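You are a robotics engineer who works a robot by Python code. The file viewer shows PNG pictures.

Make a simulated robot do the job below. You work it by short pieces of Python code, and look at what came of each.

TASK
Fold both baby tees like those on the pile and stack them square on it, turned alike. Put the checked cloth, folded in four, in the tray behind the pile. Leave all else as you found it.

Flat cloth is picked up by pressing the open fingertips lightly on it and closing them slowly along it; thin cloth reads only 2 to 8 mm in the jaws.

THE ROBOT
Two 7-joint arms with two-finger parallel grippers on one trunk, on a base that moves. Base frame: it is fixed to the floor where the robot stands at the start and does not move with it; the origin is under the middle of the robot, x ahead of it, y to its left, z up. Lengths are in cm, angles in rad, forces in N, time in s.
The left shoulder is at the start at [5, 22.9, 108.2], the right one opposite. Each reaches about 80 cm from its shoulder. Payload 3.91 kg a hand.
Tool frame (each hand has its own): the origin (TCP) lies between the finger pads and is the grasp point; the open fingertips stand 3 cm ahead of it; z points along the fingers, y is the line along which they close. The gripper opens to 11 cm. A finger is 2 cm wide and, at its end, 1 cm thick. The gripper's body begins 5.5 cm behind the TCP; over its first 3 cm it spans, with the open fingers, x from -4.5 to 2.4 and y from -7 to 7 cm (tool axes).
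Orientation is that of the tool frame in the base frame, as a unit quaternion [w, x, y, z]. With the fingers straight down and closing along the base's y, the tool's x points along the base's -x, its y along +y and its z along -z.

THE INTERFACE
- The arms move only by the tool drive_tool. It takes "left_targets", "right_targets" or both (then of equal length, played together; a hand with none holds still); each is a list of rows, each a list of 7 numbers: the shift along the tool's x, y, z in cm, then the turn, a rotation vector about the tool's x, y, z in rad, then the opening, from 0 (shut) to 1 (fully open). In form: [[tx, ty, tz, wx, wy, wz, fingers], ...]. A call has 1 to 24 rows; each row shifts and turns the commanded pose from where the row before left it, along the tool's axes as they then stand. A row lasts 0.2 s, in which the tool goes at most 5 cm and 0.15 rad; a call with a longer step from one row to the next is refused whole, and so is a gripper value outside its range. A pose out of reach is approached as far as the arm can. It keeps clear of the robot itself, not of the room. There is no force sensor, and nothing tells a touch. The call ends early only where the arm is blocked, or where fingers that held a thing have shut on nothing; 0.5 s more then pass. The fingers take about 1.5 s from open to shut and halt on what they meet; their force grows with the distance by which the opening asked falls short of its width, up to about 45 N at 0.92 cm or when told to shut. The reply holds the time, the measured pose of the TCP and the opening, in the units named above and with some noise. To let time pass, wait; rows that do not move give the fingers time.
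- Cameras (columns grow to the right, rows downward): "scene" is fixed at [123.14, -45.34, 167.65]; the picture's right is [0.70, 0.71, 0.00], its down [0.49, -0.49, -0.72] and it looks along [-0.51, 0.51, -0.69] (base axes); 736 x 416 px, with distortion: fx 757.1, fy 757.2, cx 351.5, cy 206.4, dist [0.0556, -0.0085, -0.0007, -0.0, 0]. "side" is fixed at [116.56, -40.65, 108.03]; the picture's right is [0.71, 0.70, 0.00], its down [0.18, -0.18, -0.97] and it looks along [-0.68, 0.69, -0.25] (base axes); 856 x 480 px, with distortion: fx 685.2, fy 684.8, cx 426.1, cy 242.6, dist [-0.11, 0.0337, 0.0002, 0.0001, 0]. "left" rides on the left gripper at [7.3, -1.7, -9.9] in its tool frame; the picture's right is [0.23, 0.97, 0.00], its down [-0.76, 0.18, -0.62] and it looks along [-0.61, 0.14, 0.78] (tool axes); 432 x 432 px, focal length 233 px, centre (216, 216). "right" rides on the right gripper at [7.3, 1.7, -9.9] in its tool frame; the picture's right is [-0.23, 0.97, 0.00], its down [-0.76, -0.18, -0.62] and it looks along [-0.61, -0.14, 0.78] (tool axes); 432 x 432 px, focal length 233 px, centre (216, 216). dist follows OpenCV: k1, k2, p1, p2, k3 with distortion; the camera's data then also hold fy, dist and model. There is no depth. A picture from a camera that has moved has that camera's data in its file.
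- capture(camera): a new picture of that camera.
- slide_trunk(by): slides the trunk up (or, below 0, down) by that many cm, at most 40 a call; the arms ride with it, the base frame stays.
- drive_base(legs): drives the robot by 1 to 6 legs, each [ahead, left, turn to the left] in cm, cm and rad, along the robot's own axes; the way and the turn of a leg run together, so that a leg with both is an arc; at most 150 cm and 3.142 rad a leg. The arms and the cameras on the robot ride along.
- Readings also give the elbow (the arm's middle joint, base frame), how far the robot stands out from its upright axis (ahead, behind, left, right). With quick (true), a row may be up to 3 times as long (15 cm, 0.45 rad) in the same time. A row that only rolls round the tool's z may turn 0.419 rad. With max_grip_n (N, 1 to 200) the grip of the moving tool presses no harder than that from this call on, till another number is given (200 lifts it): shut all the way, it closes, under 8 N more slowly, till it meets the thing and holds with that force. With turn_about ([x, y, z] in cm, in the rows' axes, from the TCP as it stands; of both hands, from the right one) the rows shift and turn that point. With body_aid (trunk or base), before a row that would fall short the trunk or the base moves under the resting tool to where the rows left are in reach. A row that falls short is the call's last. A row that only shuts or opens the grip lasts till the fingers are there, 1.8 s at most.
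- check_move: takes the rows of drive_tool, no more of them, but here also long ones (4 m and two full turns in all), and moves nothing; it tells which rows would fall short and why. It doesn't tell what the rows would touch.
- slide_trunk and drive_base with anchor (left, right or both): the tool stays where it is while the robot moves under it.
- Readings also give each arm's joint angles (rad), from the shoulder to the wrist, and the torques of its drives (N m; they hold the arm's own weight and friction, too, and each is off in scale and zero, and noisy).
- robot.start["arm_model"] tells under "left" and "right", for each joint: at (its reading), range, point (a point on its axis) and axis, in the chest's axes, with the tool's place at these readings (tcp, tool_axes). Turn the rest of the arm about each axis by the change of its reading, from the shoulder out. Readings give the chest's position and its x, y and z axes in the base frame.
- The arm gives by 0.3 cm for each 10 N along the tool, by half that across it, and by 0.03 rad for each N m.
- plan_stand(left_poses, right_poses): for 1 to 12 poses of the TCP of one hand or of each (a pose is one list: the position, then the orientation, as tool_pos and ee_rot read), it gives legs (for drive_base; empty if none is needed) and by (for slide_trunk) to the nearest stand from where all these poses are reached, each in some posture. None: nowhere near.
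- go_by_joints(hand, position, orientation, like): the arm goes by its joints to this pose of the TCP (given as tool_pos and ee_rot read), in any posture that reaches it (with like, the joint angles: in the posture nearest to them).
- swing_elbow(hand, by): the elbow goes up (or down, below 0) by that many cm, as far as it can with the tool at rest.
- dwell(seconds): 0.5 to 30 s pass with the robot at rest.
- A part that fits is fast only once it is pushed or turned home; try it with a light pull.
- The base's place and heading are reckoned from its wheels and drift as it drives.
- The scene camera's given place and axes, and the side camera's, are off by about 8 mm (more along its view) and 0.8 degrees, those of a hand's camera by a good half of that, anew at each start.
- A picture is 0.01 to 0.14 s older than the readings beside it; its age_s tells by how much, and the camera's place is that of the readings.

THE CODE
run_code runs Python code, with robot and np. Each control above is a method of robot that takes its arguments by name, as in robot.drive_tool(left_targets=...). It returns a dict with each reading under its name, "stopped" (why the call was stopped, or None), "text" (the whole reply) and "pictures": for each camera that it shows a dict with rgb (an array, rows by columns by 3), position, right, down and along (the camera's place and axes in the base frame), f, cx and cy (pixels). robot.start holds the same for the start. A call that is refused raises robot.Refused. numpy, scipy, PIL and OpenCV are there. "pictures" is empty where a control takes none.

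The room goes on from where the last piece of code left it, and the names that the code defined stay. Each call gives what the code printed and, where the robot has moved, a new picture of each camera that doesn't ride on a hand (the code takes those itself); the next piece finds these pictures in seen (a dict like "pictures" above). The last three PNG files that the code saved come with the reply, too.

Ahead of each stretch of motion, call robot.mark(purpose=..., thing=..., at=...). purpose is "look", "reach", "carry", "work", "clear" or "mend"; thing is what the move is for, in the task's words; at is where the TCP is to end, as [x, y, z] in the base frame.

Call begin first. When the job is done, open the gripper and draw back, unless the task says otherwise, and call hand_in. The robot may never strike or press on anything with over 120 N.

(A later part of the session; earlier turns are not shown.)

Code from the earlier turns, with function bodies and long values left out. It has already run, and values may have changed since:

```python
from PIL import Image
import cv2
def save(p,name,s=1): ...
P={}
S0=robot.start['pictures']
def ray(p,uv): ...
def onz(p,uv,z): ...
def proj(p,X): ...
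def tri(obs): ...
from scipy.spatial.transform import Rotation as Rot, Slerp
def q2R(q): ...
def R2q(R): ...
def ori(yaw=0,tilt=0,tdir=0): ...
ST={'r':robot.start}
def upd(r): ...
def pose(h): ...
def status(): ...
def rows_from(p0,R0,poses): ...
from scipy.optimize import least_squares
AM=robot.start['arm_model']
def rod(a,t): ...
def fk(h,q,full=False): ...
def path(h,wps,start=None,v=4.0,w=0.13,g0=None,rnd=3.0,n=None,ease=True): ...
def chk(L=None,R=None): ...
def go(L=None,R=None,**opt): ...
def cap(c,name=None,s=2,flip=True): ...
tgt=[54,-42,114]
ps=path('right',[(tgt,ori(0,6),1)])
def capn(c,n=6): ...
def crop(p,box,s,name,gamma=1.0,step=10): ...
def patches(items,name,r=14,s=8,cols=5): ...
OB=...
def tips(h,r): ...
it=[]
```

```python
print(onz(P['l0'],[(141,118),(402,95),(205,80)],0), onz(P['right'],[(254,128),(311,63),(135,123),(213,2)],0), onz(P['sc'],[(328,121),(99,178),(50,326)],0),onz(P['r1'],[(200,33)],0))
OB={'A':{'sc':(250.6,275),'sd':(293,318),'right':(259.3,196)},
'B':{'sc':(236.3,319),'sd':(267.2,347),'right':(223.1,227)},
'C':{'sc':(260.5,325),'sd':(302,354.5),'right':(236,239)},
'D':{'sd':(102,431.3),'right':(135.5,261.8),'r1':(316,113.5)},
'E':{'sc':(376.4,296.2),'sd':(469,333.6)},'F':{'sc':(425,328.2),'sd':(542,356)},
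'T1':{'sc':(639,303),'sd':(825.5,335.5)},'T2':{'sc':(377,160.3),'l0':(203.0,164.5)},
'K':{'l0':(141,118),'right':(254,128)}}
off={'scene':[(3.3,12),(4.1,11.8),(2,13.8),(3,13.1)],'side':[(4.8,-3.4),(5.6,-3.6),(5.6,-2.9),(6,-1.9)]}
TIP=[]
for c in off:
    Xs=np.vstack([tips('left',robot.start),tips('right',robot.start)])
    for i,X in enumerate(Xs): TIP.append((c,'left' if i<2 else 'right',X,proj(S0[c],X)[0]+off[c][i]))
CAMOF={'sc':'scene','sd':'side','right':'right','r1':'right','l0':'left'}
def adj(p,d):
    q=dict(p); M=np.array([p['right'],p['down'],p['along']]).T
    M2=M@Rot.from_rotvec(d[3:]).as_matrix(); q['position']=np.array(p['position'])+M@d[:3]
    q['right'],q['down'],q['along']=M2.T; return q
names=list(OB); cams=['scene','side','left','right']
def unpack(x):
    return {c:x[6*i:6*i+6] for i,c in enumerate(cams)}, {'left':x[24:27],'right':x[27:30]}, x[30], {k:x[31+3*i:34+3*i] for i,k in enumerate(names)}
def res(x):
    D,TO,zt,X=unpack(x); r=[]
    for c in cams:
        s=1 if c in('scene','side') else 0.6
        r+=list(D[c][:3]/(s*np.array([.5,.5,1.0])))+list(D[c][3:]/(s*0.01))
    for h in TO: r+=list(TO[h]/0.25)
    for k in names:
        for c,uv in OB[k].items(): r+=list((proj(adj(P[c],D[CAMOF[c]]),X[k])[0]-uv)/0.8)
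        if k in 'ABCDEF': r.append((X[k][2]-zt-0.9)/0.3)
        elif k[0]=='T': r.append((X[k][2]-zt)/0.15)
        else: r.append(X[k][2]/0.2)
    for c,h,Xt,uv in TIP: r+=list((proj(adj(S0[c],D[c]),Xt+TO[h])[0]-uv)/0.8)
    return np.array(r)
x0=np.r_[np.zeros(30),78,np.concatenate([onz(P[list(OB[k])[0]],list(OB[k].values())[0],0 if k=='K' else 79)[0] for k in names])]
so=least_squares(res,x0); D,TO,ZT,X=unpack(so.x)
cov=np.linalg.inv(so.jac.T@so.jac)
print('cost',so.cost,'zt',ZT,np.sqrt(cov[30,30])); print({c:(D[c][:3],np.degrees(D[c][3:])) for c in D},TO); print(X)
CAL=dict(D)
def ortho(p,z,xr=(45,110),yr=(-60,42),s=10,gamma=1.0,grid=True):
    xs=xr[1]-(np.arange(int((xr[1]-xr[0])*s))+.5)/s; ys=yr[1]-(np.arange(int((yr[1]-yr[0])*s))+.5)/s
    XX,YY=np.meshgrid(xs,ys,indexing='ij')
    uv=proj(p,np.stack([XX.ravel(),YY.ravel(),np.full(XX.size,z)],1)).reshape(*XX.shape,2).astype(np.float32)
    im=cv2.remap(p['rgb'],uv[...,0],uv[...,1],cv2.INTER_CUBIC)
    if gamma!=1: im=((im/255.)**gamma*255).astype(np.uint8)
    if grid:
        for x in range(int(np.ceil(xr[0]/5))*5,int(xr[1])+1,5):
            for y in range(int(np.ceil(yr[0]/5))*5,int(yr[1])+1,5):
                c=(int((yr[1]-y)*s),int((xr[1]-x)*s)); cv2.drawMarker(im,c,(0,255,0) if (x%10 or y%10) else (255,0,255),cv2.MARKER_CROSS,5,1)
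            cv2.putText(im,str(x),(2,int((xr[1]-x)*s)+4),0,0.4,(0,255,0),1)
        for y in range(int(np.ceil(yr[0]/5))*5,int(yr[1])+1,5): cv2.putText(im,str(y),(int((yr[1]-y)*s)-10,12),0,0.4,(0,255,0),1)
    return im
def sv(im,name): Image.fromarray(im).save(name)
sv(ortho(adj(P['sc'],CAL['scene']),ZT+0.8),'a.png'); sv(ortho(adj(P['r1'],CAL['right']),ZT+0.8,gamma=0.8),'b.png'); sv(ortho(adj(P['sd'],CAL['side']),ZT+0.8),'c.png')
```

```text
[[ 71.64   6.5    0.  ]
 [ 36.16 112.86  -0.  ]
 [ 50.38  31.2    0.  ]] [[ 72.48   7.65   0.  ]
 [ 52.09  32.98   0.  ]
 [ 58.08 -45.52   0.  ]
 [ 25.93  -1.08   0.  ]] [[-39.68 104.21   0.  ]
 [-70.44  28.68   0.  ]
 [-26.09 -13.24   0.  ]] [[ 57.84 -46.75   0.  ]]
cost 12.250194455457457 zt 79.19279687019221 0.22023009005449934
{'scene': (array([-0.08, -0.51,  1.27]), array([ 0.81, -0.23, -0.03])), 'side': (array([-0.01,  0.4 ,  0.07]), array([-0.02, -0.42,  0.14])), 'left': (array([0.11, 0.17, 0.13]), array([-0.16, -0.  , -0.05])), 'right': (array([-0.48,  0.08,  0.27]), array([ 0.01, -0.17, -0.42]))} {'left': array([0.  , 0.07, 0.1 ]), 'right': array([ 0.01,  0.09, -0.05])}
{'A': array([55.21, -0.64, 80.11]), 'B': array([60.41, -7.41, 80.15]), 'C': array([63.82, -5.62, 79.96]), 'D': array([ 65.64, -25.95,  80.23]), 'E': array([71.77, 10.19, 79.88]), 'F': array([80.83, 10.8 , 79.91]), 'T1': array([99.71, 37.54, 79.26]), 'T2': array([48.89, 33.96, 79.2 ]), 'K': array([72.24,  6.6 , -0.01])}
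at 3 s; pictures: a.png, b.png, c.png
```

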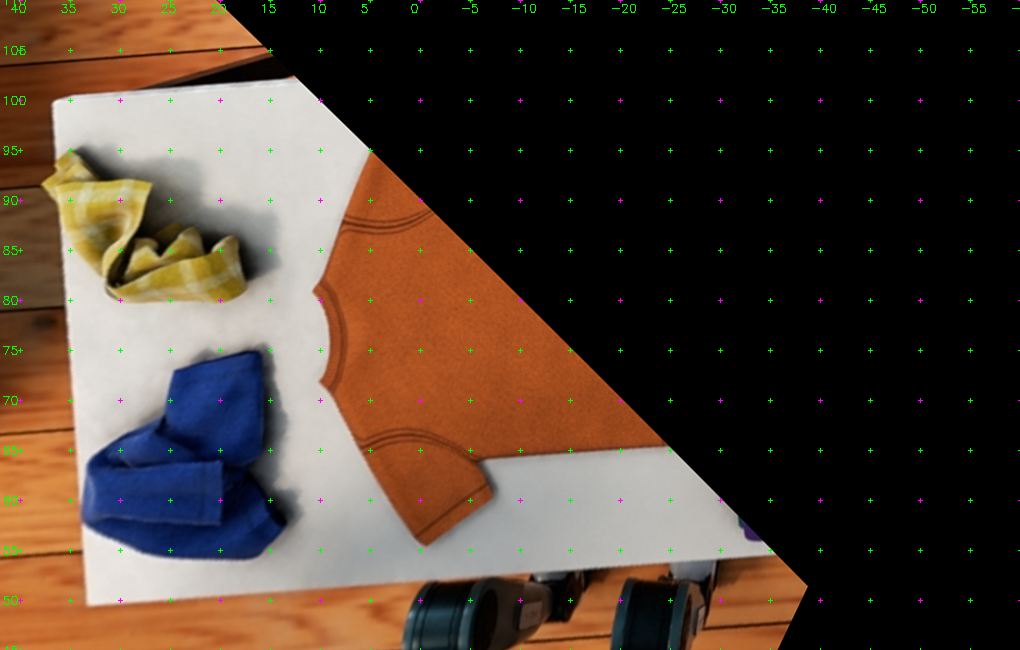

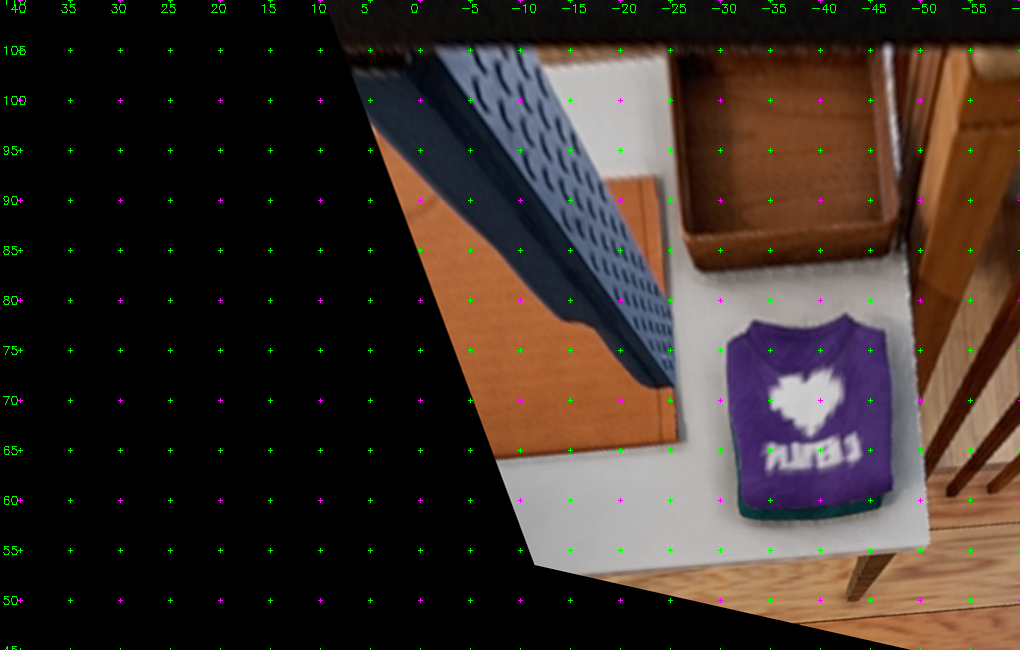

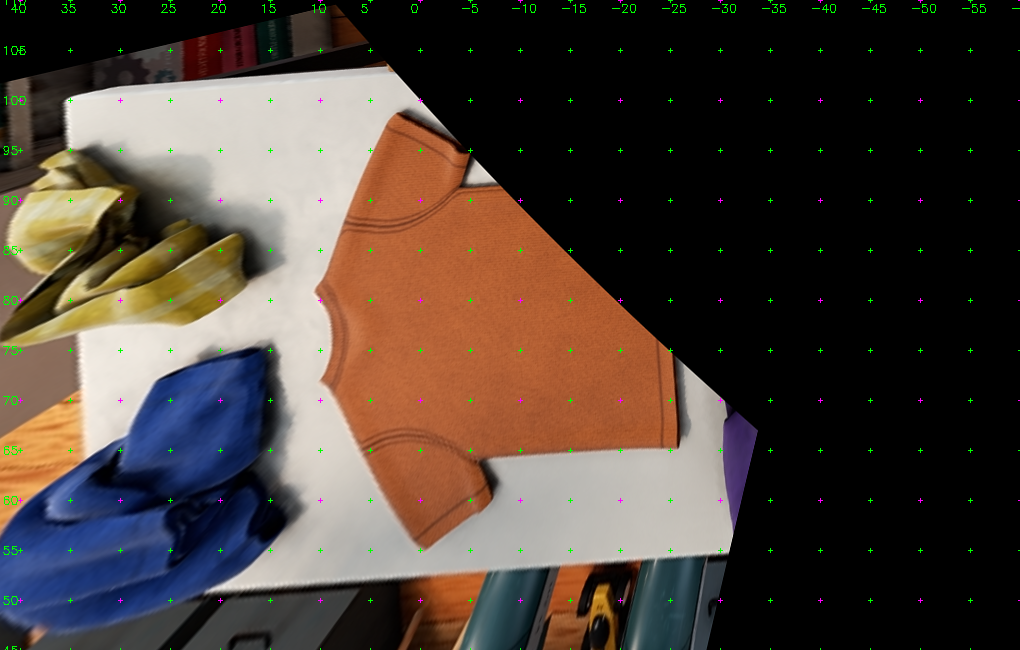

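```python
SC=adj(P['sc'],CAL['scene']); SD=adj(P['sd'],CAL['side']); R1=adj(P['r1'],CAL['right'])
def ony(p,uv,y):
    r=ray(p,uv); o=np.array(p['position']); return o+r*((y-o[1])/r[:,1])[:,None]
crop(P['sc'],(0,0,280,416),3,'a.png',0.7,20); crop(P['sd'],(0,100,300,480),3,'b.png',0.7,20)
for y in (10,14,18): print(y,ony(SC,[(222,255),(236,258),(160,305),(165,175)],y), ony(SC,[(95,330),(122,335),(75,370),(45,240)],-y))
print(onz(SC,[(150,325),(75,385)],0))
```

```text
10 [[29.91 10.   57.72]
 [34.85 10.   60.58]
 [-5.33 10.   12.33]
 [13.49 10.   68.63]] [[  2.81 -10.    27.36]
 [ 19.09 -10.    40.48]
 [-29.02 -10.   -20.35]
 [ -8.42 -10.    48.68]]
14 [[ 23.14  14.    49.69]
 [ 28.44  14.    52.75]
 [-14.69  14.     0.97]
 [  5.51  14.    61.4 ]] [[ 16.65 -14.    43.57]
 [ 31.04 -14.    55.17]
 [-11.49 -14.     1.39]
 [  6.72 -14.    62.42]]
18 [[ 16.36  18.    41.66]
 [ 22.03  18.    44.93]
 [-24.05  18.   -10.4 ]
 [ -2.46  18.    54.17]] [[ 30.49 -18.    59.77]
 [ 42.99 -18.    69.85]
 [  6.04 -18.    23.13]
 [ 21.86 -18.    76.15]]
[[-11.41   8.33   0.  ]
 [ -8.46 -16.08   0.  ]]
at 3 s; pictures: a.png, b.png
```

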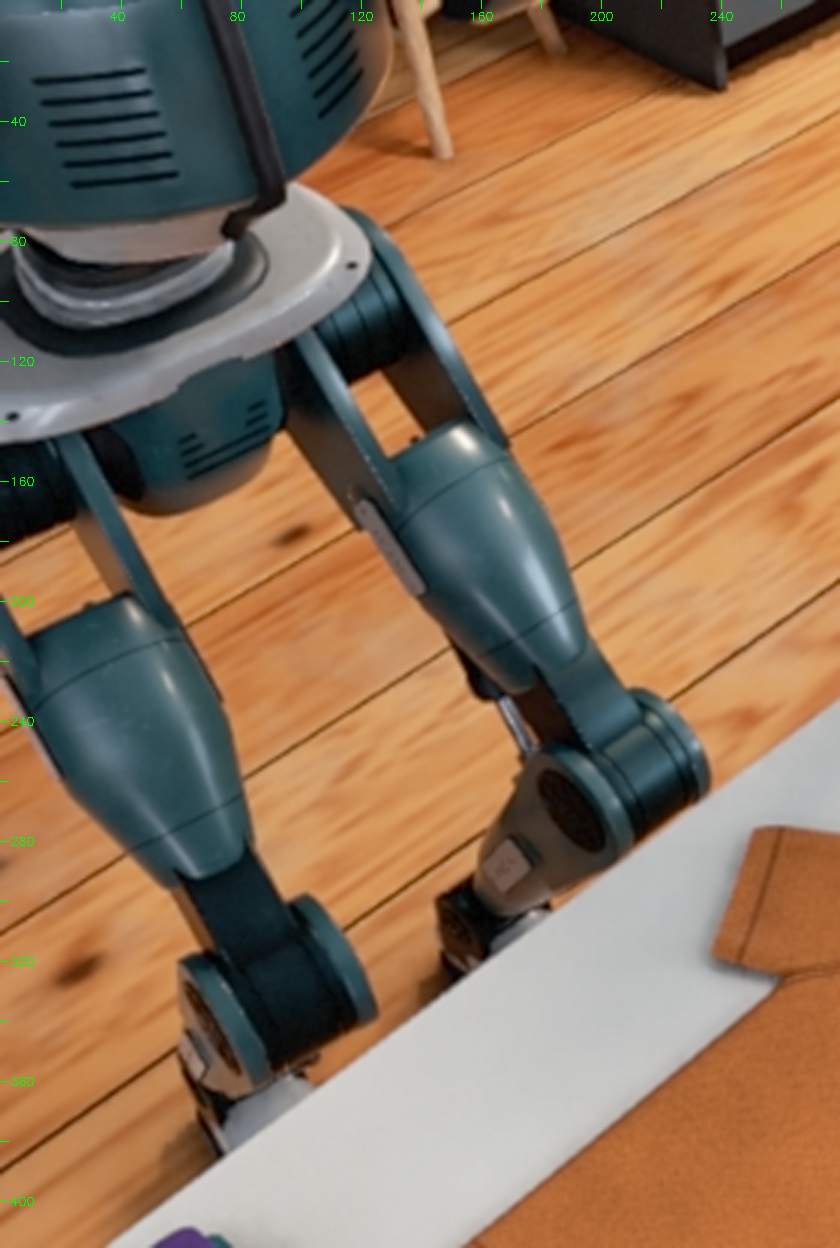

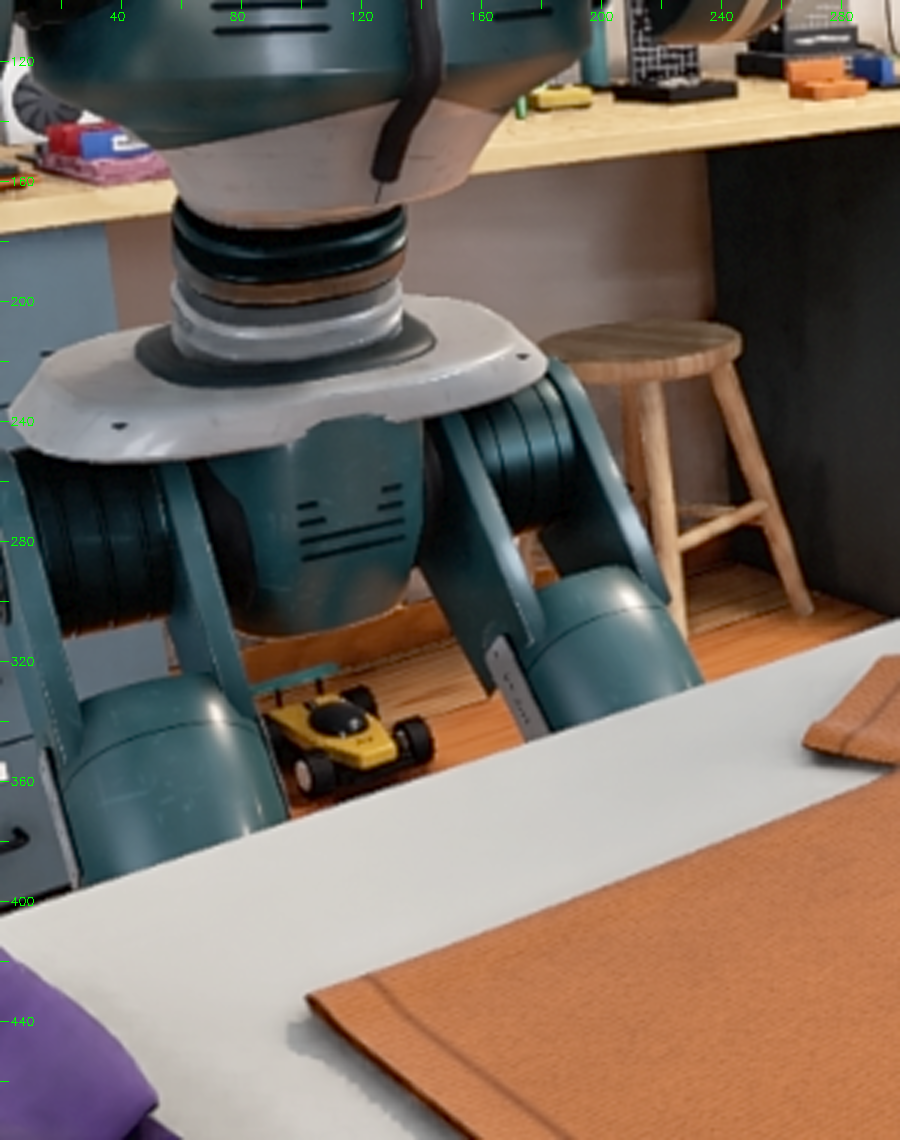

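```python
print('hip screws',tri([(SC,(117,88)),(SD,(173.7,218))]),tri([(SC,(4,138)),(SD,(39.7,241.5))]))
print('plate front',tri([(SC,(80,118)),(SD,(127,238))]))
print('thigh shell top',tri([(SC,(152,142)),(SD,(205,290))]),tri([(SC,(40,199)),(SD,(68,326))]))
R0=adj(P['right'],CAL['right'])
print('crib feet',onz(R1,[(163,118),(125,133),(88,145),(30,165)],10),onz(R0,[(147,175)],0))
print('purple near-left corner',tri([(SC,(62,409.5)),(R1,(276,85))]),' far-left',tri([(SD,(52,468)),(R1,(289,165))]))
status()
```

```text
hip screws (array([-2.63, 12.09, 80.55]), [0.02, 0.02]) (array([ -3.01, -11.45,  80.4 ]), [0.02, 0.02])
plate front (array([-1.24,  2.52, 78.75]), [0.0, 0.0])
thigh shell top (array([-0.19, 15.72, 66.25]), [0.12, 0.12]) (array([-0.78, -9.8 , 65.69]), [0.24, 0.24])
crib feet [[  83.93  -73.3    10.  ]
 [  86.63  -94.48   10.  ]
 [  88.19 -116.07   10.  ]
 [  91.5  -153.74   10.  ]] [[ 84.5  -51.92  -0.  ]]
purple near-left corner (array([ 58.51, -33.23,  82.97]), [0.08, 0.08])  far-left (array([ 73.53, -31.56,  83.18]), [0.1, 0.1])
left [41.47 33.79 98.97] z [-0. -0. -1.] y [-0.01  1.   -0.  ] open 11.01 elbow [15.5, 48.0, 123.2] q [-0.517, 2.166, 0.532, 1.873, 2.049, -1.368, 0.565]
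right [ 53.96 -42.01 114.04] z [ 0.1  0.  -1. ] y [-0.  1.  0.] open 11.01 elbow [25.59, -43.6, 118.7] q [2.039, 0.796, -1.534, 0.915, -1.545, 1.962, -3.014]
t 2.9 base [0.18, -0.35, 0.0] chest [-0.02, 0.01, 108.19] out [58.0, 30.0, 55.0, 50.0] stopped None
at 3 s; pictures: none, as the robot has not moved
```

```python
def ik(h,p,R,q0,chest,hd,it=80):
    Rb=rod([0,0,1],hd); pt=Rb.T@(np.array(p,float)-chest); Rt=Rb.T@R.as_matrix()
    lo,hi=np.array(AM[h]['range']).T; mid=(lo+hi)/2; q=np.array(q0,float)
    for k in range(it):
        x,Rx,pts,axs=fk(h,q,True)
        e=np.r_[(pt-x)/30,Rot.from_matrix(Rt@Rx.T).as_rotvec()]
        J=np.vstack([np.cross(axs,x-pts).T/30,axs.T])
        Jp=J.T@np.linalg.inv(J@J.T+1e-3*np.eye(6))
        u=(q-mid)/((hi-lo)/2); g=-0.15*u**5*(k<it-15)
        dq=Jp@e+(np.eye(7)-Jp@J)@g
        dq*=min(1,0.3/np.abs(dq).max()); q=np.clip(q+dq,lo,hi)
    x,Rx,pts,axs=fk(h,q,True)
    err=np.linalg.norm(pt-x)+30*Rot.from_matrix(Rt@Rx.T).magnitude()
    return q,err,float(np.min(np.minimum(q-lo,hi-q))),Rb@pts[3]+chest
def trial(h,poses,chest,hd,q0=None):
    q=ST['r'][h+'_joint angles'] if q0 is None else q0
    for p,R in poses:
        q,e,m,el=ik(h,p,R,q,np.array(chest,float),hd)
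        print(h,np.array(p,float),'err %.1f margin %.2f'%(e,m),q,'elb',el.round(0))
for chest in ([32,-9,108],[34,-9,114]):
    print(chest)
    trial('left',[([58,-3,82],ori(-86)),([70,-2,92],ori(-86)),([82,-1,84],ori(-86,20,184)),([82,-1,84],ori(-86,20,4)),([95,-1,82],ori(-86,0,4)),([95,-1,82],ori(-86,15,4)),([72,-2,84],ori(-86,30,4))],chest,0.07)
    trial('right',[([66,-23,82],ori(-86)),([77,-22,84],ori(-86,20,184)),([77,-22,84],ori(-86,20,4)),([91,-21,82],ori(-86)),([80,-22,84],ori(-86,30,4)),([95,-36,86],ori(4,20,4))],chest,0.07)
```

```text
[32, -9, 108]
left [58. -3. 82.] err 18.9 margin 0.00 [-1.15  2.57  1.07  2.33  1.49 -1.07  0.41] elb [ 59.  31. 118.]
left [70. -2. 92.] err 11.5 margin 0.00 [-1.15  2.57  1.26  1.94  1.84 -1.31 -0.13] elb [ 59.  31. 118.]
left [82. -1. 84.] err 32.3 margin 0.00 [-1.15  2.57  1.    1.27  2.27 -1.35 -0.75] elb [ 59.  31. 118.]
left [82. -1. 84.] err 22.1 margin 0.00 [-1.15  2.57  1.03  1.78  1.38 -1.02 -0.04] elb [ 59.  31. 118.]
left [95. -1. 82.] err 44.7 margin 0.00 [-1.15  2.57  0.97  1.06  2.07 -1.12 -0.78] elb [ 59.  31. 118.]
left [95. -1. 82.] err 39.7 margin 0.00 [-1.15  2.57  0.98  1.26  1.73 -0.93 -0.5 ] elb [ 59.  31. 118.]
left [72. -2. 84.] err 20.2 margin 0.00 [-1.15  2.57  1.04  2.2   1.   -1.23  0.48] elb [ 59.  31. 118.]
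right [ 66. -23.  82.] err 0.0 margin 0.25 [ 1.47  0.87 -1.73  2.26 -1.77  1.43 -0.16] elb [ 61. -52. 105.]
right [ 77. -22.  84.] err 0.0 margin 0.44 [ 1.59  0.6  -1.8   1.55 -1.26  1.57 -0.65] elb [ 66. -45. 108.]
right [ 77. -22.  84.] err 0.0 margin 0.41 [ 1.51  0.82 -1.71  2.1  -2.05  1.35 -0.21] elb [ 63. -51. 106.]
right [ 91. -21.  82.] err 0.0 margin 0.59 [ 1.5   0.42 -1.68  1.11 -1.57  1.41 -0.87] elb [ 68. -40. 106.]
right [ 80. -22.  84.] err 0.0 margin 0.42 [ 1.46  0.82 -1.71  2.09 -2.27  1.3  -0.17] elb [ 62. -51. 105.]
right [ 95. -36.  86.] err 0.0 margin 0.42 [ 1.54  0.82 -1.66  1.34 -1.75  1.16 -2.58] elb [ 63. -51. 107.]
[34, -9, 114]
left [58. -3. 82.] err 27.0 margin 0.00 [-1.15  2.57  0.93  2.36  1.23 -0.99  0.61] elb [ 61.  31. 124.]
left [70. -2. 92.] err 14.3 margin 0.00 [-1.15  2.57  1.12  2.02  1.73 -1.15 -0.03] elb [ 61.  31. 124.]
left [82. -1. 84.] err 34.6 margin 0.00 [-1.15  2.57  0.91  1.36  2.26 -1.19 -0.73] elb [ 61.  31. 124.]
left [82. -1. 84.] err 26.9 margin 0.00 [-1.15  2.57  0.92  1.84  1.22 -0.93  0.14] elb [ 61.  31. 124.]
left [95. -1. 82.] err 46.2 margin 0.00 [-1.15  2.57  0.89  1.16  2.05 -0.97 -0.72] elb [ 61.  31. 124.]
left [95. -1. 82.] err 42.2 margin 0.00 [-1.15  2.57  0.89  1.35  1.63 -0.81 -0.37] elb [ 61.  31. 124.]
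left [72. -2. 84.] err 28.1 margin 0.00 [-1.15  2.57  0.91  2.24  0.8  -1.23  0.69] elb [ 61.  31. 124.]
right [ 66. -23.  82.] err 0.0 margin 0.26 [ 1.25  0.86 -1.73  2.26 -1.99  1.4  -0.12] elb [ 63. -52. 107.]
right [ 77. -22.  84.] err 0.0 margin 0.50 [ 1.43  0.61 -1.76  1.59 -1.4   1.5  -0.62] elb [ 68. -46. 110.]
right [ 77. -22.  84.] err 0.0 margin 0.40 [ 1.32  0.82 -1.72  2.11 -2.24  1.31 -0.15] elb [ 64. -51. 108.]
right [ 91. -21.  82.] err 0.0 margin 0.67 [ 1.37  0.44 -1.67  1.17 -1.67  1.34 -0.82] elb [ 70. -41. 108.]
right [ 80. -22.  84.] err 0.0 margin 0.40 [ 1.28  0.82 -1.72  2.09 -2.46  1.27 -0.11] elb [ 64. -51. 107.]
right [ 95. -36.  86.] err 0.0 margin 0.50 [ 1.44  0.85 -1.69  1.4  -1.83  1.05 -2.5 ] elb [ 64. -52. 111.]
at 3 s; pictures: none, as the robot has not moved
```

```python
rng=np.random.default_rng(0)
def multi(h,p,R,chest,hd,n=40):
    lo,hi=np.array(AM[h]['range']).T; out=[]
    for i in range(n):
        q,e,m,el=ik(h,p,R,lo+(hi-lo)*(0.1+0.8*rng.random(7)),np.array(chest,float),hd)
        if e<0.3 and not any(np.abs(q-o[0]).max()<0.6 for o in out): out.append((q,m,el))
    for q,m,el in sorted(out,key=lambda o:-o[1]): print(h,q,'m %.2f'%m,el.round(0))
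    return out
o=multi('left',[60,0,90],ori(-86),[32,-9,108],0.07)
print()
o=multi('right',[66,-23,90],ori(-86),[32,-9,108],0.07)
```

```text
left [ 1.73  0.52 -1.68  2.31  1.66 -1.46  0.2 ] m 0.21 [ 62.  30. 112.]
left [ 1.71  0.52 -1.66  2.31 -1.49  1.47 -2.94] m 0.06 [ 62.  30. 112.]
left [ 2.73 -0.13 -2.54  2.31 -0.31  0.44  2.45] m 0.02 [ 50.  10. 135.]

right [ 1.65  0.88 -1.62  2.3  -1.52  1.55 -0.16] m 0.22 [ 61. -53. 110.]
right [-0.85  2.46  0.81  2.3  -1.29  1.05 -0.25] m 0.11 [ 59. -49. 124.]
right [-0.79  2.5   0.75  2.3   1.89 -0.99  2.87] m 0.06 [ 59. -47. 125.]
right [ 1.7   0.88 -1.68  2.3   1.63 -1.51  2.98] m 0.02 [ 61. -53. 111.]
at 3 s; pictures: none, as the robot has not moved
```

```python
qL,e,m,el=ik('left',[31,10,97],ori(-90),[1.73,0.52,-1.68,2.31,1.66,-1.46,0.2],np.array([0,0,108.2]),0); print(qL,e,m)
q0=np.array(ST['r']['left_joint angles'])
for t in np.linspace(0,1,9):
    p,R,pts,_=fk('left',q0+(qL-q0)*t,True); print(p+[0,0,108.2],R[:,2],pts[3]+[0,0,108.2])
for chest in ([31,-9,108],):
    trial('left',[([58,-3,82],ori(-86)),([70,-2,92],ori(-86)),([82,-1,84],ori(-86,20,184)),([82,-1,84],ori(-86,20,4)),([95,-1,82],ori(-86,0,4)),([95,-1,82],ori(-86,15,4)),([72,-2,84],ori(-86,30,4)),([86,27,84],ori(0)),([60,25,84],ori(0)),([60,-30,86],ori(-40,20,-40))],chest,0.07,qL)
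```

```text
[ 1.93  0.65 -1.64  2.25  1.89 -1.51  0.01] 4.174700220856442e-14 0.2680687729395399
[41.47 33.83 98.98] [-0. -0. -1.] [ 15.51  48.   123.19]
[38.4  38.66 98.93] [ 0.04 -0.1  -0.99] [  9.55  51.19 120.21]
[36.34 39.05 96.94] [ 0.07 -0.25 -0.97] [  6.37  53.19 114.96]
[35.98 35.41 94.89] [ 0.07 -0.4  -0.91] [  6.68  53.91 109.16]
[36.45 28.99 94.25] [ 0.03 -0.52 -0.86] [ 10.26  53.31 104.66]
[36.3  21.56 95.15] [-0.05 -0.54 -0.84] [ 16.01  51.47 102.92]
[34.8  14.98 96.52] [-0.12 -0.46 -0.88] [ 22.24  48.51 104.7 ]
[32.53 10.83 97.17] [-0.11 -0.27 -0.96] [ 27.16  44.61 109.79]
[31. 10. 97.] [ 0.  0. -1.] [ 29.33  40.   117.2 ]
left [58. -3. 82.] err 0.0 margin 0.27 [ 1.53  0.39 -1.8   2.25  1.39 -1.4   0.31] elb [ 63.  26. 106.]
left [70. -2. 92.] err 0.0 margin 0.52 [ 1.76  0.42 -1.69  1.88  1.73 -1.48 -0.13] elb [ 62.  27. 113.]
left [82. -1. 84.] err 0.0 margin 0.31 [ 1.49  0.12 -1.64  0.92  1.8  -1.7  -0.76] elb [ 65.  18. 105.]
left [82. -1. 84.] err 0.0 margin 0.63 [ 1.48  0.38 -1.64  1.65  1.13 -1.38 -0.24] elb [ 63.  26. 105.]
left [95. -1. 82.] err 2.0 margin 0.00 [ 1.45 -0.3  -1.41  0.03  1.36 -1.45 -1.24] elb [ 64.   5. 105.]
left [95. -1. 82.] err 147.3 margin 0.00 [ 2.87 -0.4  -1.55  0.03  1.18 -1.41 -3.  ] elb [ 43.   1. 135.]
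left [72. -2. 84.] err 141.3 margin 0.00 [ 2.97 -0.4  -1.49  0.03  1.22 -1.44 -3.  ] elb [ 40.   1. 135.]
left [86. 27. 84.] err 169.3 margin 0.00 [ 2.97 -0.4  -1.25  0.03  1.43 -1.86 -3.  ] elb [ 40.   1. 135.]
left [60. 25. 84.] err 158.1 margin 0.00 [ 2.97 -0.4  -0.93  0.03  1.73 -1.66 -3.  ] elb [ 39.   1. 136.]
left [ 60. -30.  86.] err 107.3 margin 0.00 [ 1.7  -0.4  -1.58  0.03  1.04 -1.6  -2.05] elb [ 63.   2. 112.]
at 3 s; pictures: none, as the robot has not moved
```

```python
robot.mark(purpose='reach',thing='orange baby tee, near sleeve',at=[60,2,98])
r=upd(robot.go_by_joints(hand='left',position=[27,7,98],orientation=R2q(ori(-90)),like=[float(x) for x in qL])); status()
if not r['stopped']:
    r=upd(robot.drive_base(legs=[[33.5,-8.0,0.072]])); print(r['text']); status()
P['l1']=capn('left',4); P['r2']=capn('right',4)
sv(np.hstack([cv2.resize(P[k]['rgb'][:300],None,fx=2,fy=2,interpolation=cv2.INTER_CUBIC) for k in ('l1','r2')]),'a.png')
```

```text
left [26.96  7.   97.98] z [-0.  0. -1.] y [ 1.  0. -0.] open 11.01 elbow [30.72, 36.69, 118.9] q [1.969, 0.525, -1.587, 2.299, 1.955, -1.485, 0.183]
right [ 53.96 -42.01 113.97] z [ 0.1   0.   -0.99] y [-0.  1. -0.] open 11.01 elbow [25.39, -43.69, 118.98] q [2.061, 0.798, -1.583, 0.92, -1.515, 1.944, -3.012]
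t 8.0 base [0.18, -0.35, 0.0] chest [-0.01, -0.01, 108.14] out [58.0, 30.0, 42.0, 50.0] stopped None
clock: 10.5
left_tool_pos: [60.64, 1.8, 97.96]
left_ee_rot: [-0.001, 0.682, 0.732, 0.0]
left_opening: 11.01
left_joint angles: [1.967, 0.527, -1.585, 2.3, 1.951, -1.484, 0.183]
left_joint torques: [9.65, 0.23, 4.35, -2.35, -0.15, -0.02, 0.08]
left_elbow: [62.17, 31.71, 118.9]
right_tool_pos: [90.99, -45.2, 113.97]
right_ee_rot: [0.051, -0.036, 0.998, 0.002]
right_opening: 11.01
right_joint angles: [2.061, 0.796, -1.583, 0.92, -1.515, 1.944, -3.012]
right_joint torques: [15.37, -5.75, 6.19, 1.18, -0.27, 0.08, -0.21]
right_elbow: [62.59, -48.9, 119.01]
trunk travel left (down, up): [-30.2, 20.1]
robot x, y, heading: [34.32, -7.36, 0.069]
stands out: [58.0, 30.0, 42.0, 50.0]
chest position: [34.19, -7.11, 108.15]
chest axes: [[0.9975, 0.0704, -0.0002], [-0.0704, 0.9975, 0.0], [0.0002, 0.0, 1.0]]
left [60.64  1.8  97.96] z [-0.  0. -1.] y [ 1.    0.07 -0.  ] open 11.01 elbow [62.17, 31.71, 118.9] q [1.967, 0.527, -1.585, 2.3, 1.951, -1.484, 0.183]
right [ 90.99 -45.2  113.97] z [ 0.1   0.01 -0.99] y [-0.07  1.    0.  ] open 11.01 elbow [62.59, -48.9, 119.01] q [2.061, 0.796, -1.583, 0.92, -1.515, 1.944, -3.012]
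t 10.5 base [34.32, -7.36, 0.069] chest [34.19, -7.11, 108.15] out [58.0, 30.0, 42.0, 50.0] stopped None
at 11 s; pictures: scene, side, a.png
```

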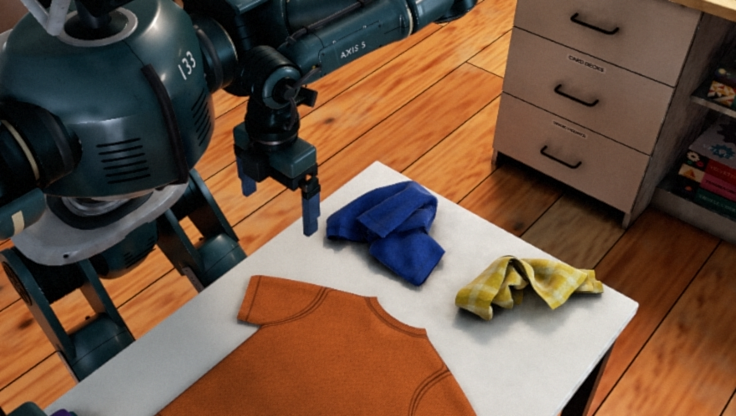

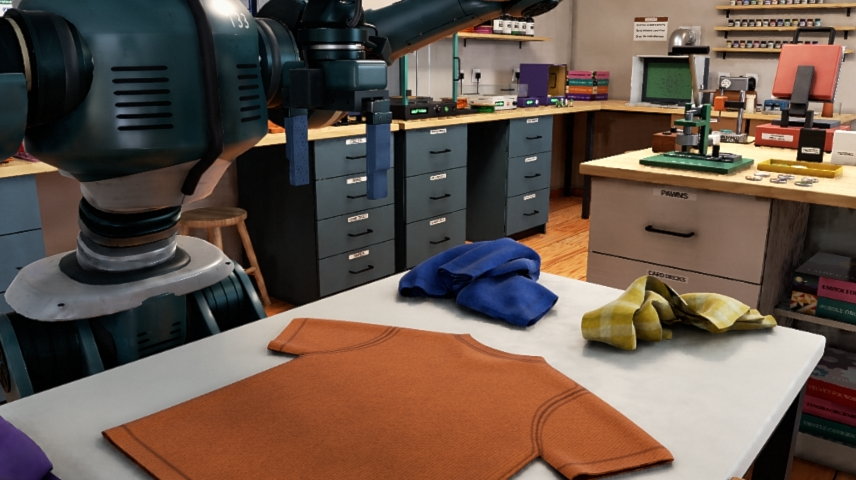

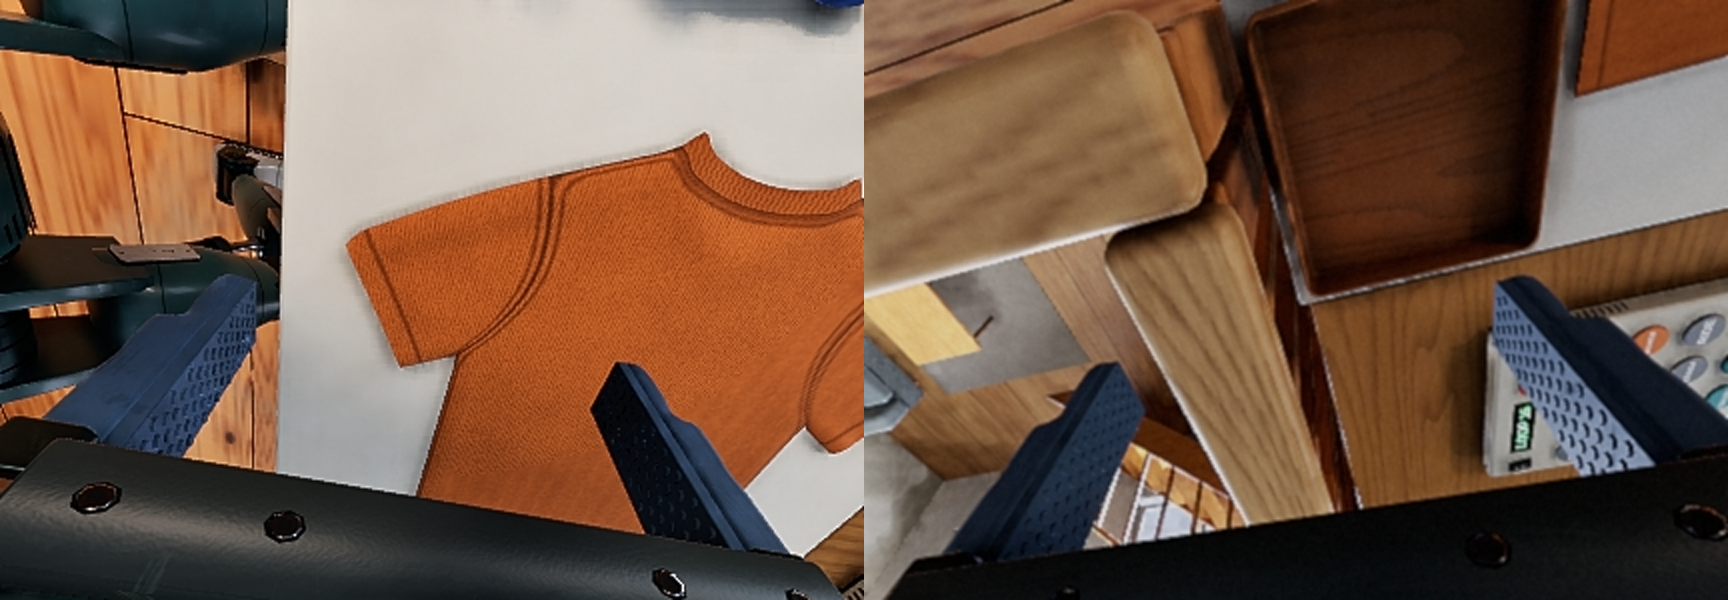

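```python
L1=adj(P['l1'],CAL['left']); R2=adj(P['r2'],CAL['right'])
lp={'A':(173,122),'B':(201,183),'C':(228,177.5),'E':(352.5,66),'F':(429,89.5)}
patches([(P['l1'],uv,k) for k,uv in lp.items()]+[(P['r2'],(356,47),'G')],'a.png',cols=6)
for k,uv in lp.items(): print(k,onz(L1,uv,X[k][2])[0],X[k])
print('far hem',onz(R2,(356,47),80.1),onz(R1,(317,214),80.1))
print('crib',tri([(R2,(149,12)),(R1,(205,258))]))
r=ST['r']; it=[]
for c,p in (('scene',adj(seen['scene'],CAL['scene'])),('side',adj(seen['side'],CAL['side']))):
    for Xt in tips('left',r): it.append((p,proj(p,Xt+TO['left'])[0],c))
patches(it,'b.png',r=18,cols=4)
sv(ortho(R2,84,xr=(75,115),yr=(-60,-15),s=14,gamma=0.7),'c.png')
```

```text
A [56.35 -0.44 80.11] [55.21 -0.64 80.11]
B [61.49 -7.25 80.15] [60.41 -7.41 80.15]
C [64.77 -5.46 79.96] [63.82 -5.62 79.96]
E [72.64 10.27 79.88] [71.77 10.19 79.88]
F [81.77 10.89 79.91] [80.83 10.8  79.91]
far hem [[ 92.44 -23.83  80.1 ]] [[ 92.28 -23.76  80.1 ]]
crib (array([ 83.43, -50.62,  95.17]), [0.37, 0.37])
at 11 s; pictures: a.png, b.png, c.png
```

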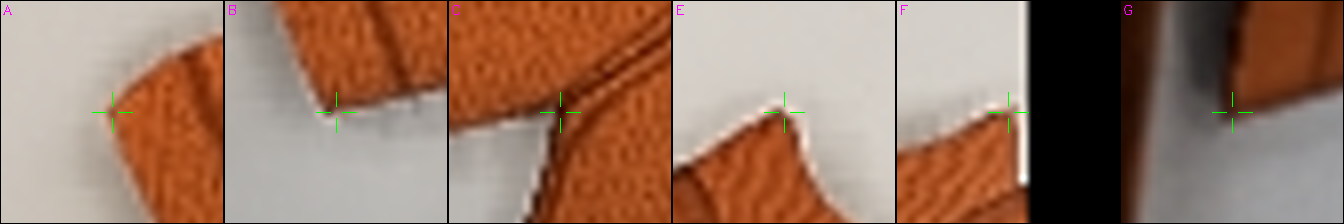

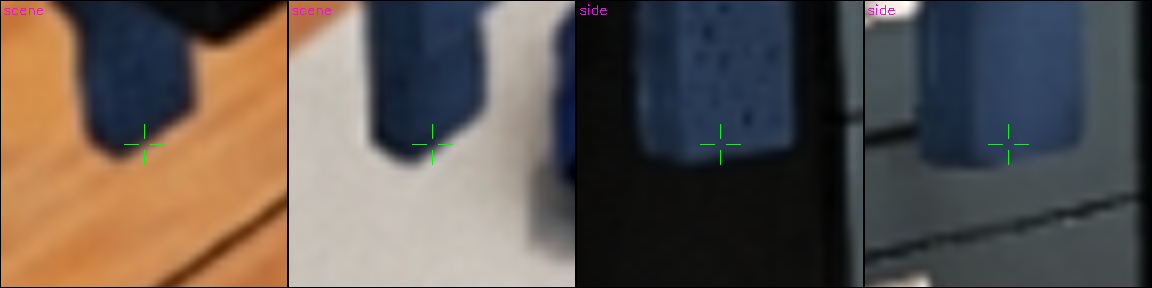

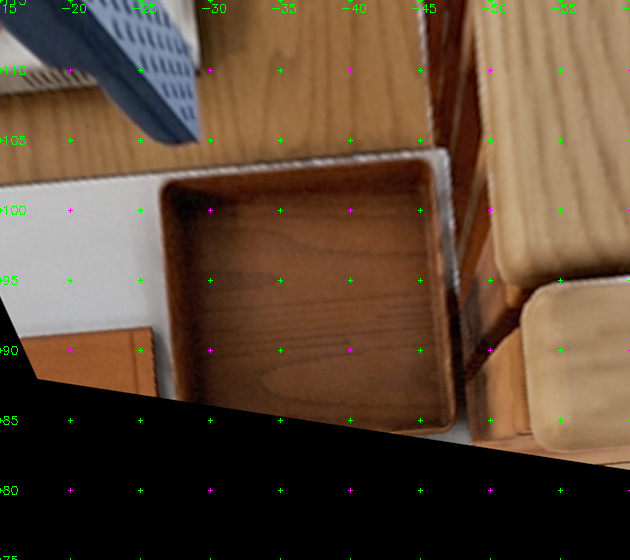

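```python
it=[];FT={}
for h,k in (('left','l1'),('right','r2')):
    p,R=pose(h); C=p+R.apply([[1,-5.5,3],[-1,-5.5,3],[1,5.5,3],[-1,5.5,3]])
    uv=proj(P[k],C); FT[h]=(k,C,uv); print(uv)
    pp=dict(P[k]); pp['rgb']=((P[k]['rgb']/255.)**0.55*255).astype(np.uint8)
    it+=[(pp,u,h) for u in uv]
patches(it,'a.png',r=18,cols=4)
```

```text
[[125.17 151.14]
 [125.47 180.9 ]
 [302.01 188.29]
 [288.98 212.37]]
[[127.38 184.63]
 [140.57 208.9 ]
 [303.42 147.23]
 [303.37 177.21]]
at 11 s; pictures: a.png
```

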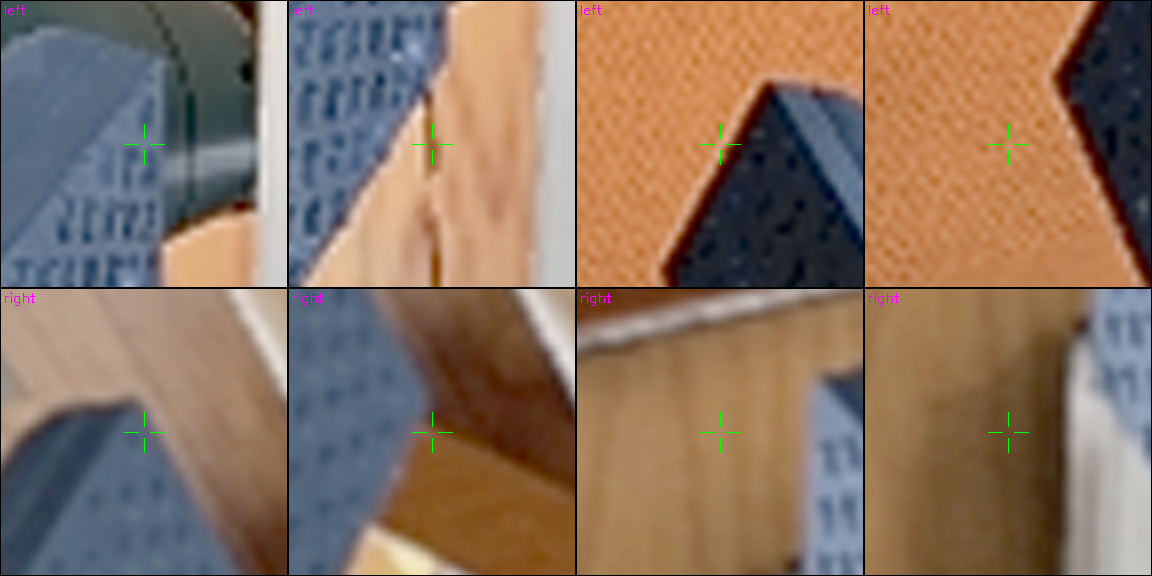

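```python
fo={'left':[(2.6,-10.2),(1.9,-10.9),(6,-8),(5.6,-8.5)],'right':[(-0.9,-4.2),(-0.5,-4),(11.5,-7),(11.9,-6.7)]}
OB2={k:dict(v) for k,v in OB.items()}
for k,uv in {'A':(172.7,122),'B':(199.6,183),'C':(227.5,177),'E':(352.4,65.3)}.items(): OB2[k]['l1']=uv
OB2['G']={'r1':(317,214),'r2':(355,47.8)}
CAMOF.update(l1='left',r2='right'); names2=list(OB2)
TIP2=[]
for c,o in (('scene',[(-0.4,-2.7),(-0.4,-2.9)]),('side',[(-0.4,0.6),(-0.9,0.9)])):
    for Xt,d in zip(tips('left',ST['r']),o): TIP2.append((c,Xt,proj(adj(S0[c],CAL[c]),Xt+TO['left'])[0]+d))
B1=np.array([34.3,-7.3,0])
def drift(p,d,t=0):
    Rz=rod([0,0,1],d[2]); q=dict(p); q['position']=B1+Rz@(p['position']-B1)+[d[0],d[1],0]+t
    for k in ('right','down','along'): q[k]=Rz@p[k]
    return q
def un2(x):
    return {c:x[6*i:6*i+6] for i,c in enumerate(cams)}, {'left':x[24:27],'right':x[27:30],'left1':x[30:33],'right1':x[33:36]}, x[36], x[37:40], x[40], {k:x[41+3*i:44+3*i] for i,k in enumerate(names2)}
def res2(x):
    D,T,zt,dr,fz,Xp=un2(x); r=[fz/0.1]
    for c in cams:
        s=1 if c in('scene','side') else 0.6
        r+=list(D[c][:3]/(s*np.array([.6,.6,1.2])))+list(D[c][3:]/(s*0.01))
    for h in T: r+=list(T[h]/0.2)
    r+=list(dr/np.array([0.7,0.7,0.007]))
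    for k in names2:
        for c,uv in OB2[k].items():
            p=adj(P[c],D[CAMOF[c]])
            if c in('l1','r2'): p=drift(p,dr,T[CAMOF[c]+'1'])
            elif c in('l0','right','r1'): p['position']=p['position']+T[CAMOF[c]]
            r+=list((proj(p,Xp[k])[0]-uv)/0.8)
        if k in 'ABCDEFG': r.append((Xp[k][2]-zt-0.9)/0.3)
        elif k[0]=='T': r.append((Xp[k][2]-zt)/0.15)
        else: r.append(Xp[k][2]/0.2)
    for c,h,Xt,uv in TIP: r+=list((proj(adj(S0[c],D[c]),Xt+T[h])[0]-uv)/0.8)
    for c,Xt,uv in TIP2:
        Xw=B1+rod([0,0,1],dr[2])@(Xt-B1)+[dr[0],dr[1],0]+T['left1']; r+=list((proj(adj(S0[c],D[c]),Xw)[0]-uv)/0.8)
    for h,(k,C,uv) in FT.items(): r+=list(((proj(adj(P[k],D[h]),C-[0,0,fz])-uv-fo[h])/1.0).ravel())
    return np.array(r)
x0=np.r_[np.zeros(36),79.2,0,0,0,0,np.concatenate([X.get(k,[92.3,-23.8,80]) for k in names2])]
so=least_squares(res2,x0); D,T,ZT,dr,fz,X2=un2(so.x)
cov=np.linalg.inv(so.jac.T@so.jac)
print('cost',so.cost,'zt',ZT,np.sqrt(cov[36,36]),'drift',dr[:2],np.degrees(dr[2]),fz); print({c:(D[c][:3],np.degrees(D[c][3:])) for c in D},T)
def tonow(Xw): return B1+rod([0,0,1],-dr[2])@(np.array(Xw)-B1-[dr[0],dr[1],0])
print({k:tonow(v) for k,v in X2.items()})
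CAL=dict(D)
FIX={}
for c in ('scene','side'):
    p=adj(S0[c],CAL[c]); p['position']=tonow(p['position'])
    for k in ('right','down','along'): p[k]=rod([0,0,1],-dr[2])@p[k]
    FIX[c]=p
def view(c,n=3):
    p=capn(c,n)
    if c in FIX: q=dict(FIX[c]); q['rgb']=p['rgb']; return q
    return adj(p,CAL[c])
```

```text
cost 26.581905099989903 zt 79.32278122027391 0.17337571230247745 drift [-0.37  0.16] 0.0518303495174226 -0.08093072359969415
{'scene': (array([-0.27, -0.55,  0.81]), array([ 0.75, -0.1 , -0.29])), 'side': (array([ 0.19,  0.32, -0.31]), array([-0.06, -0.5 , -0.08])), 'left': (array([-0.22,  0.53,  0.22]), array([-0.24, -0.11, -0.18])), 'right': (array([-0.17,  0.2 ,  0.82]), array([-0.14, -0.44, -0.36]))} {'left': array([-0.03,  0.07,  0.11]), 'right': array([ 0.1 , -0.1 , -0.05]), 'left1': array([-0.01,  0.11,  0.  ]), 'right1': array([-0.02, -0.1 , -0.05])}
{'A': array([55.94, -0.95, 80.16]), 'B': array([61.06, -7.72, 80.19]), 'C': array([64.44, -5.9 , 79.98]), 'D': array([ 66.48, -26.32,  80.28]), 'E': array([72.35,  9.97, 79.93]), 'F': array([81.49, 10.56, 80.03]), 'T1': array([100.35,  37.48,  79.42]), 'T2': array([49.72, 33.55, 79.43]), 'K': array([73.36,  5.92, -0.  ]), 'G': array([ 93.06, -24.25,  80.2 ])}
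at 11 s; pictures: none, as the robot has not moved
```

```python
def nowcam(p):
    q=dict(p); q['position']=tonow(p['position'])
    for k in ('right','down','along'): q[k]=rod([0,0,1],-dr[2])@p[k]
    return q
R1=nowcam(adj(P['r1'],CAL['right'])); SCn=view('scene'); SDn=view('side')
print('purple',tri([(SCn,(62,409.5)),(R1,(276,85))]),tri([(SDn,(52,468)),(R1,(289,165))]))
sv(ortho(R1,83.2,xr=(52,88),yr=(-54,-24),s=24,gamma=0.7),'a.png')
crop(SDn,(0,400,120,480),8,'b.png',0.7)
```

```text
purple (array([ 59.33, -33.57,  83.19]), [0.01, 0.01]) (array([ 74.29, -31.89,  83.24]), [0.12, 0.12])
at 11 s; pictures: a.png, b.png
```

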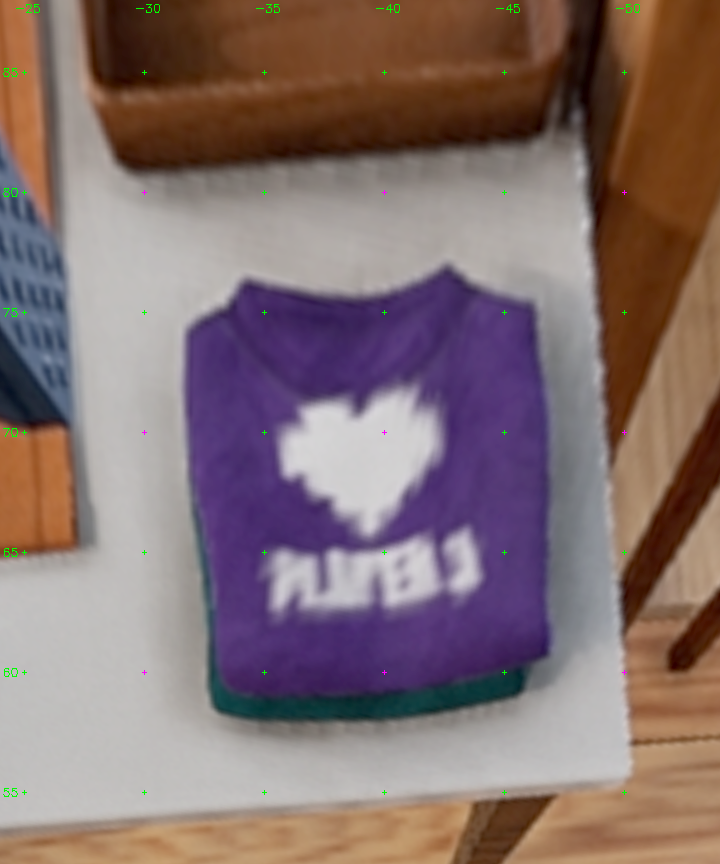

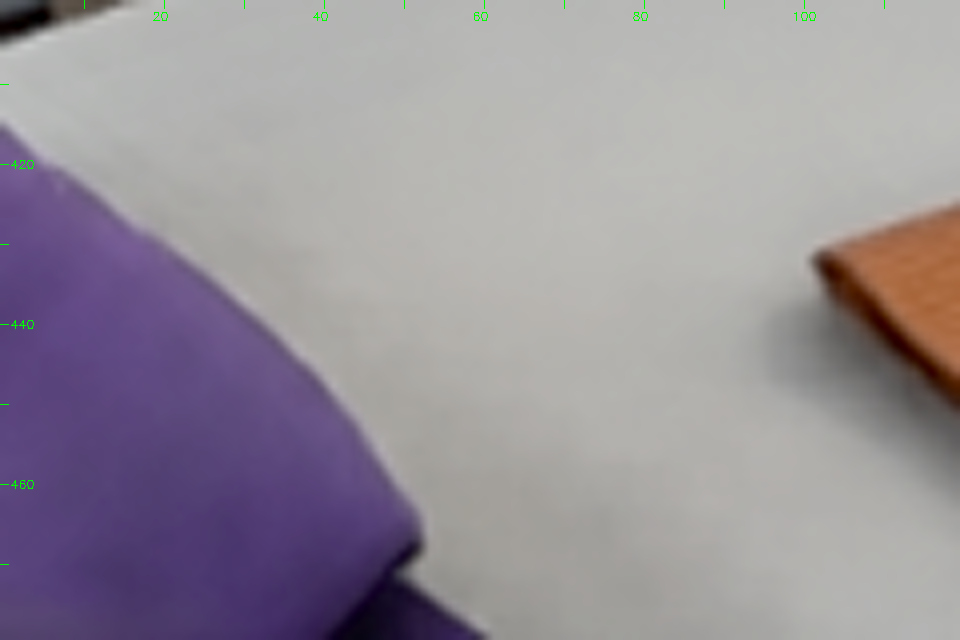

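```python
ZT=79.3
N0=np.array([76.92,10.27]); LH=np.array([0.0799,-0.9968]); AH=np.array([0.9968,0.0799]); TH=4.6
def tee(a,l,z): return np.r_[N0+a*AH+l*LH,z]
def tp(ptip,R,op): return (np.array(ptip,float)-3*R.apply([0,0,1]),R,op/11.0)
def both(wl,wr,**k):
    n=max(len(path('left',wl,**k)),len(path('right',wr,**k)))
    return path('left',wl,n=n,**k),path('right',wr,n=n,**k)
Rv=ori(TH-90)
wl=[tp(tee(-16-2.5,12,ZT+6),Rv,5.0)]
wr=[tp(tee(-6,38,ZT+20),ori(TH-70),6),tp(tee(-10.2-2.0,32.5,ZT+6),Rv,4.0)]
L,R=both(wl,wr); print(len(L),chk(L,R))
robot.mark(purpose='reach',thing='orange baby tee, near sleeve and hem corner',at=list(wl[-1][0]))
go(L,R); status()
Lc=view('left'); Rc=view('right')
def pair(a,b,name,g=1.0):
    sv(np.hstack([cv2.resize(((k['rgb'][:300]/255.)**g*255).astype(np.uint8),None,fx=2,fy=2,interpolation=cv2.INTER_CUBIC) for k in (a,b)]),name)
pair(Lc,Rc,'a.png',0.85)
sv(np.hstack([ortho(Lc,80.1,xr=(50,80),yr=(-20,12),s=18),ortho(Rc,80.1,xr=(50,80),yr=(-42,-12),s=18)]),'b.png')
```

```text
15 every row is in reach
left [59.48 -3.17 88.32] z [ 0.  0. -1.] y [1.   0.08 0.  ] open 5.16 elbow [66.7, 25.11, 114.29] q [1.792, 0.288, -1.773, 2.279, 1.644, -1.332, 0.394]
right [ 67.42 -23.11  88.21] z [ 0. -0. -1.] y [ 1.    0.08 -0.  ] open 3.96 elbow [61.81, -52.09, 112.6] q [1.831, 0.941, -1.888, 2.346, -1.538, 1.391, -0.201]
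t 14.1 base [34.37, -7.37, 0.069] chest [34.23, -7.11, 108.1] out [41.0, 30.0, 36.0, 53.0] stopped None
at 14 s; pictures: scene, side, a.png, b.png
```

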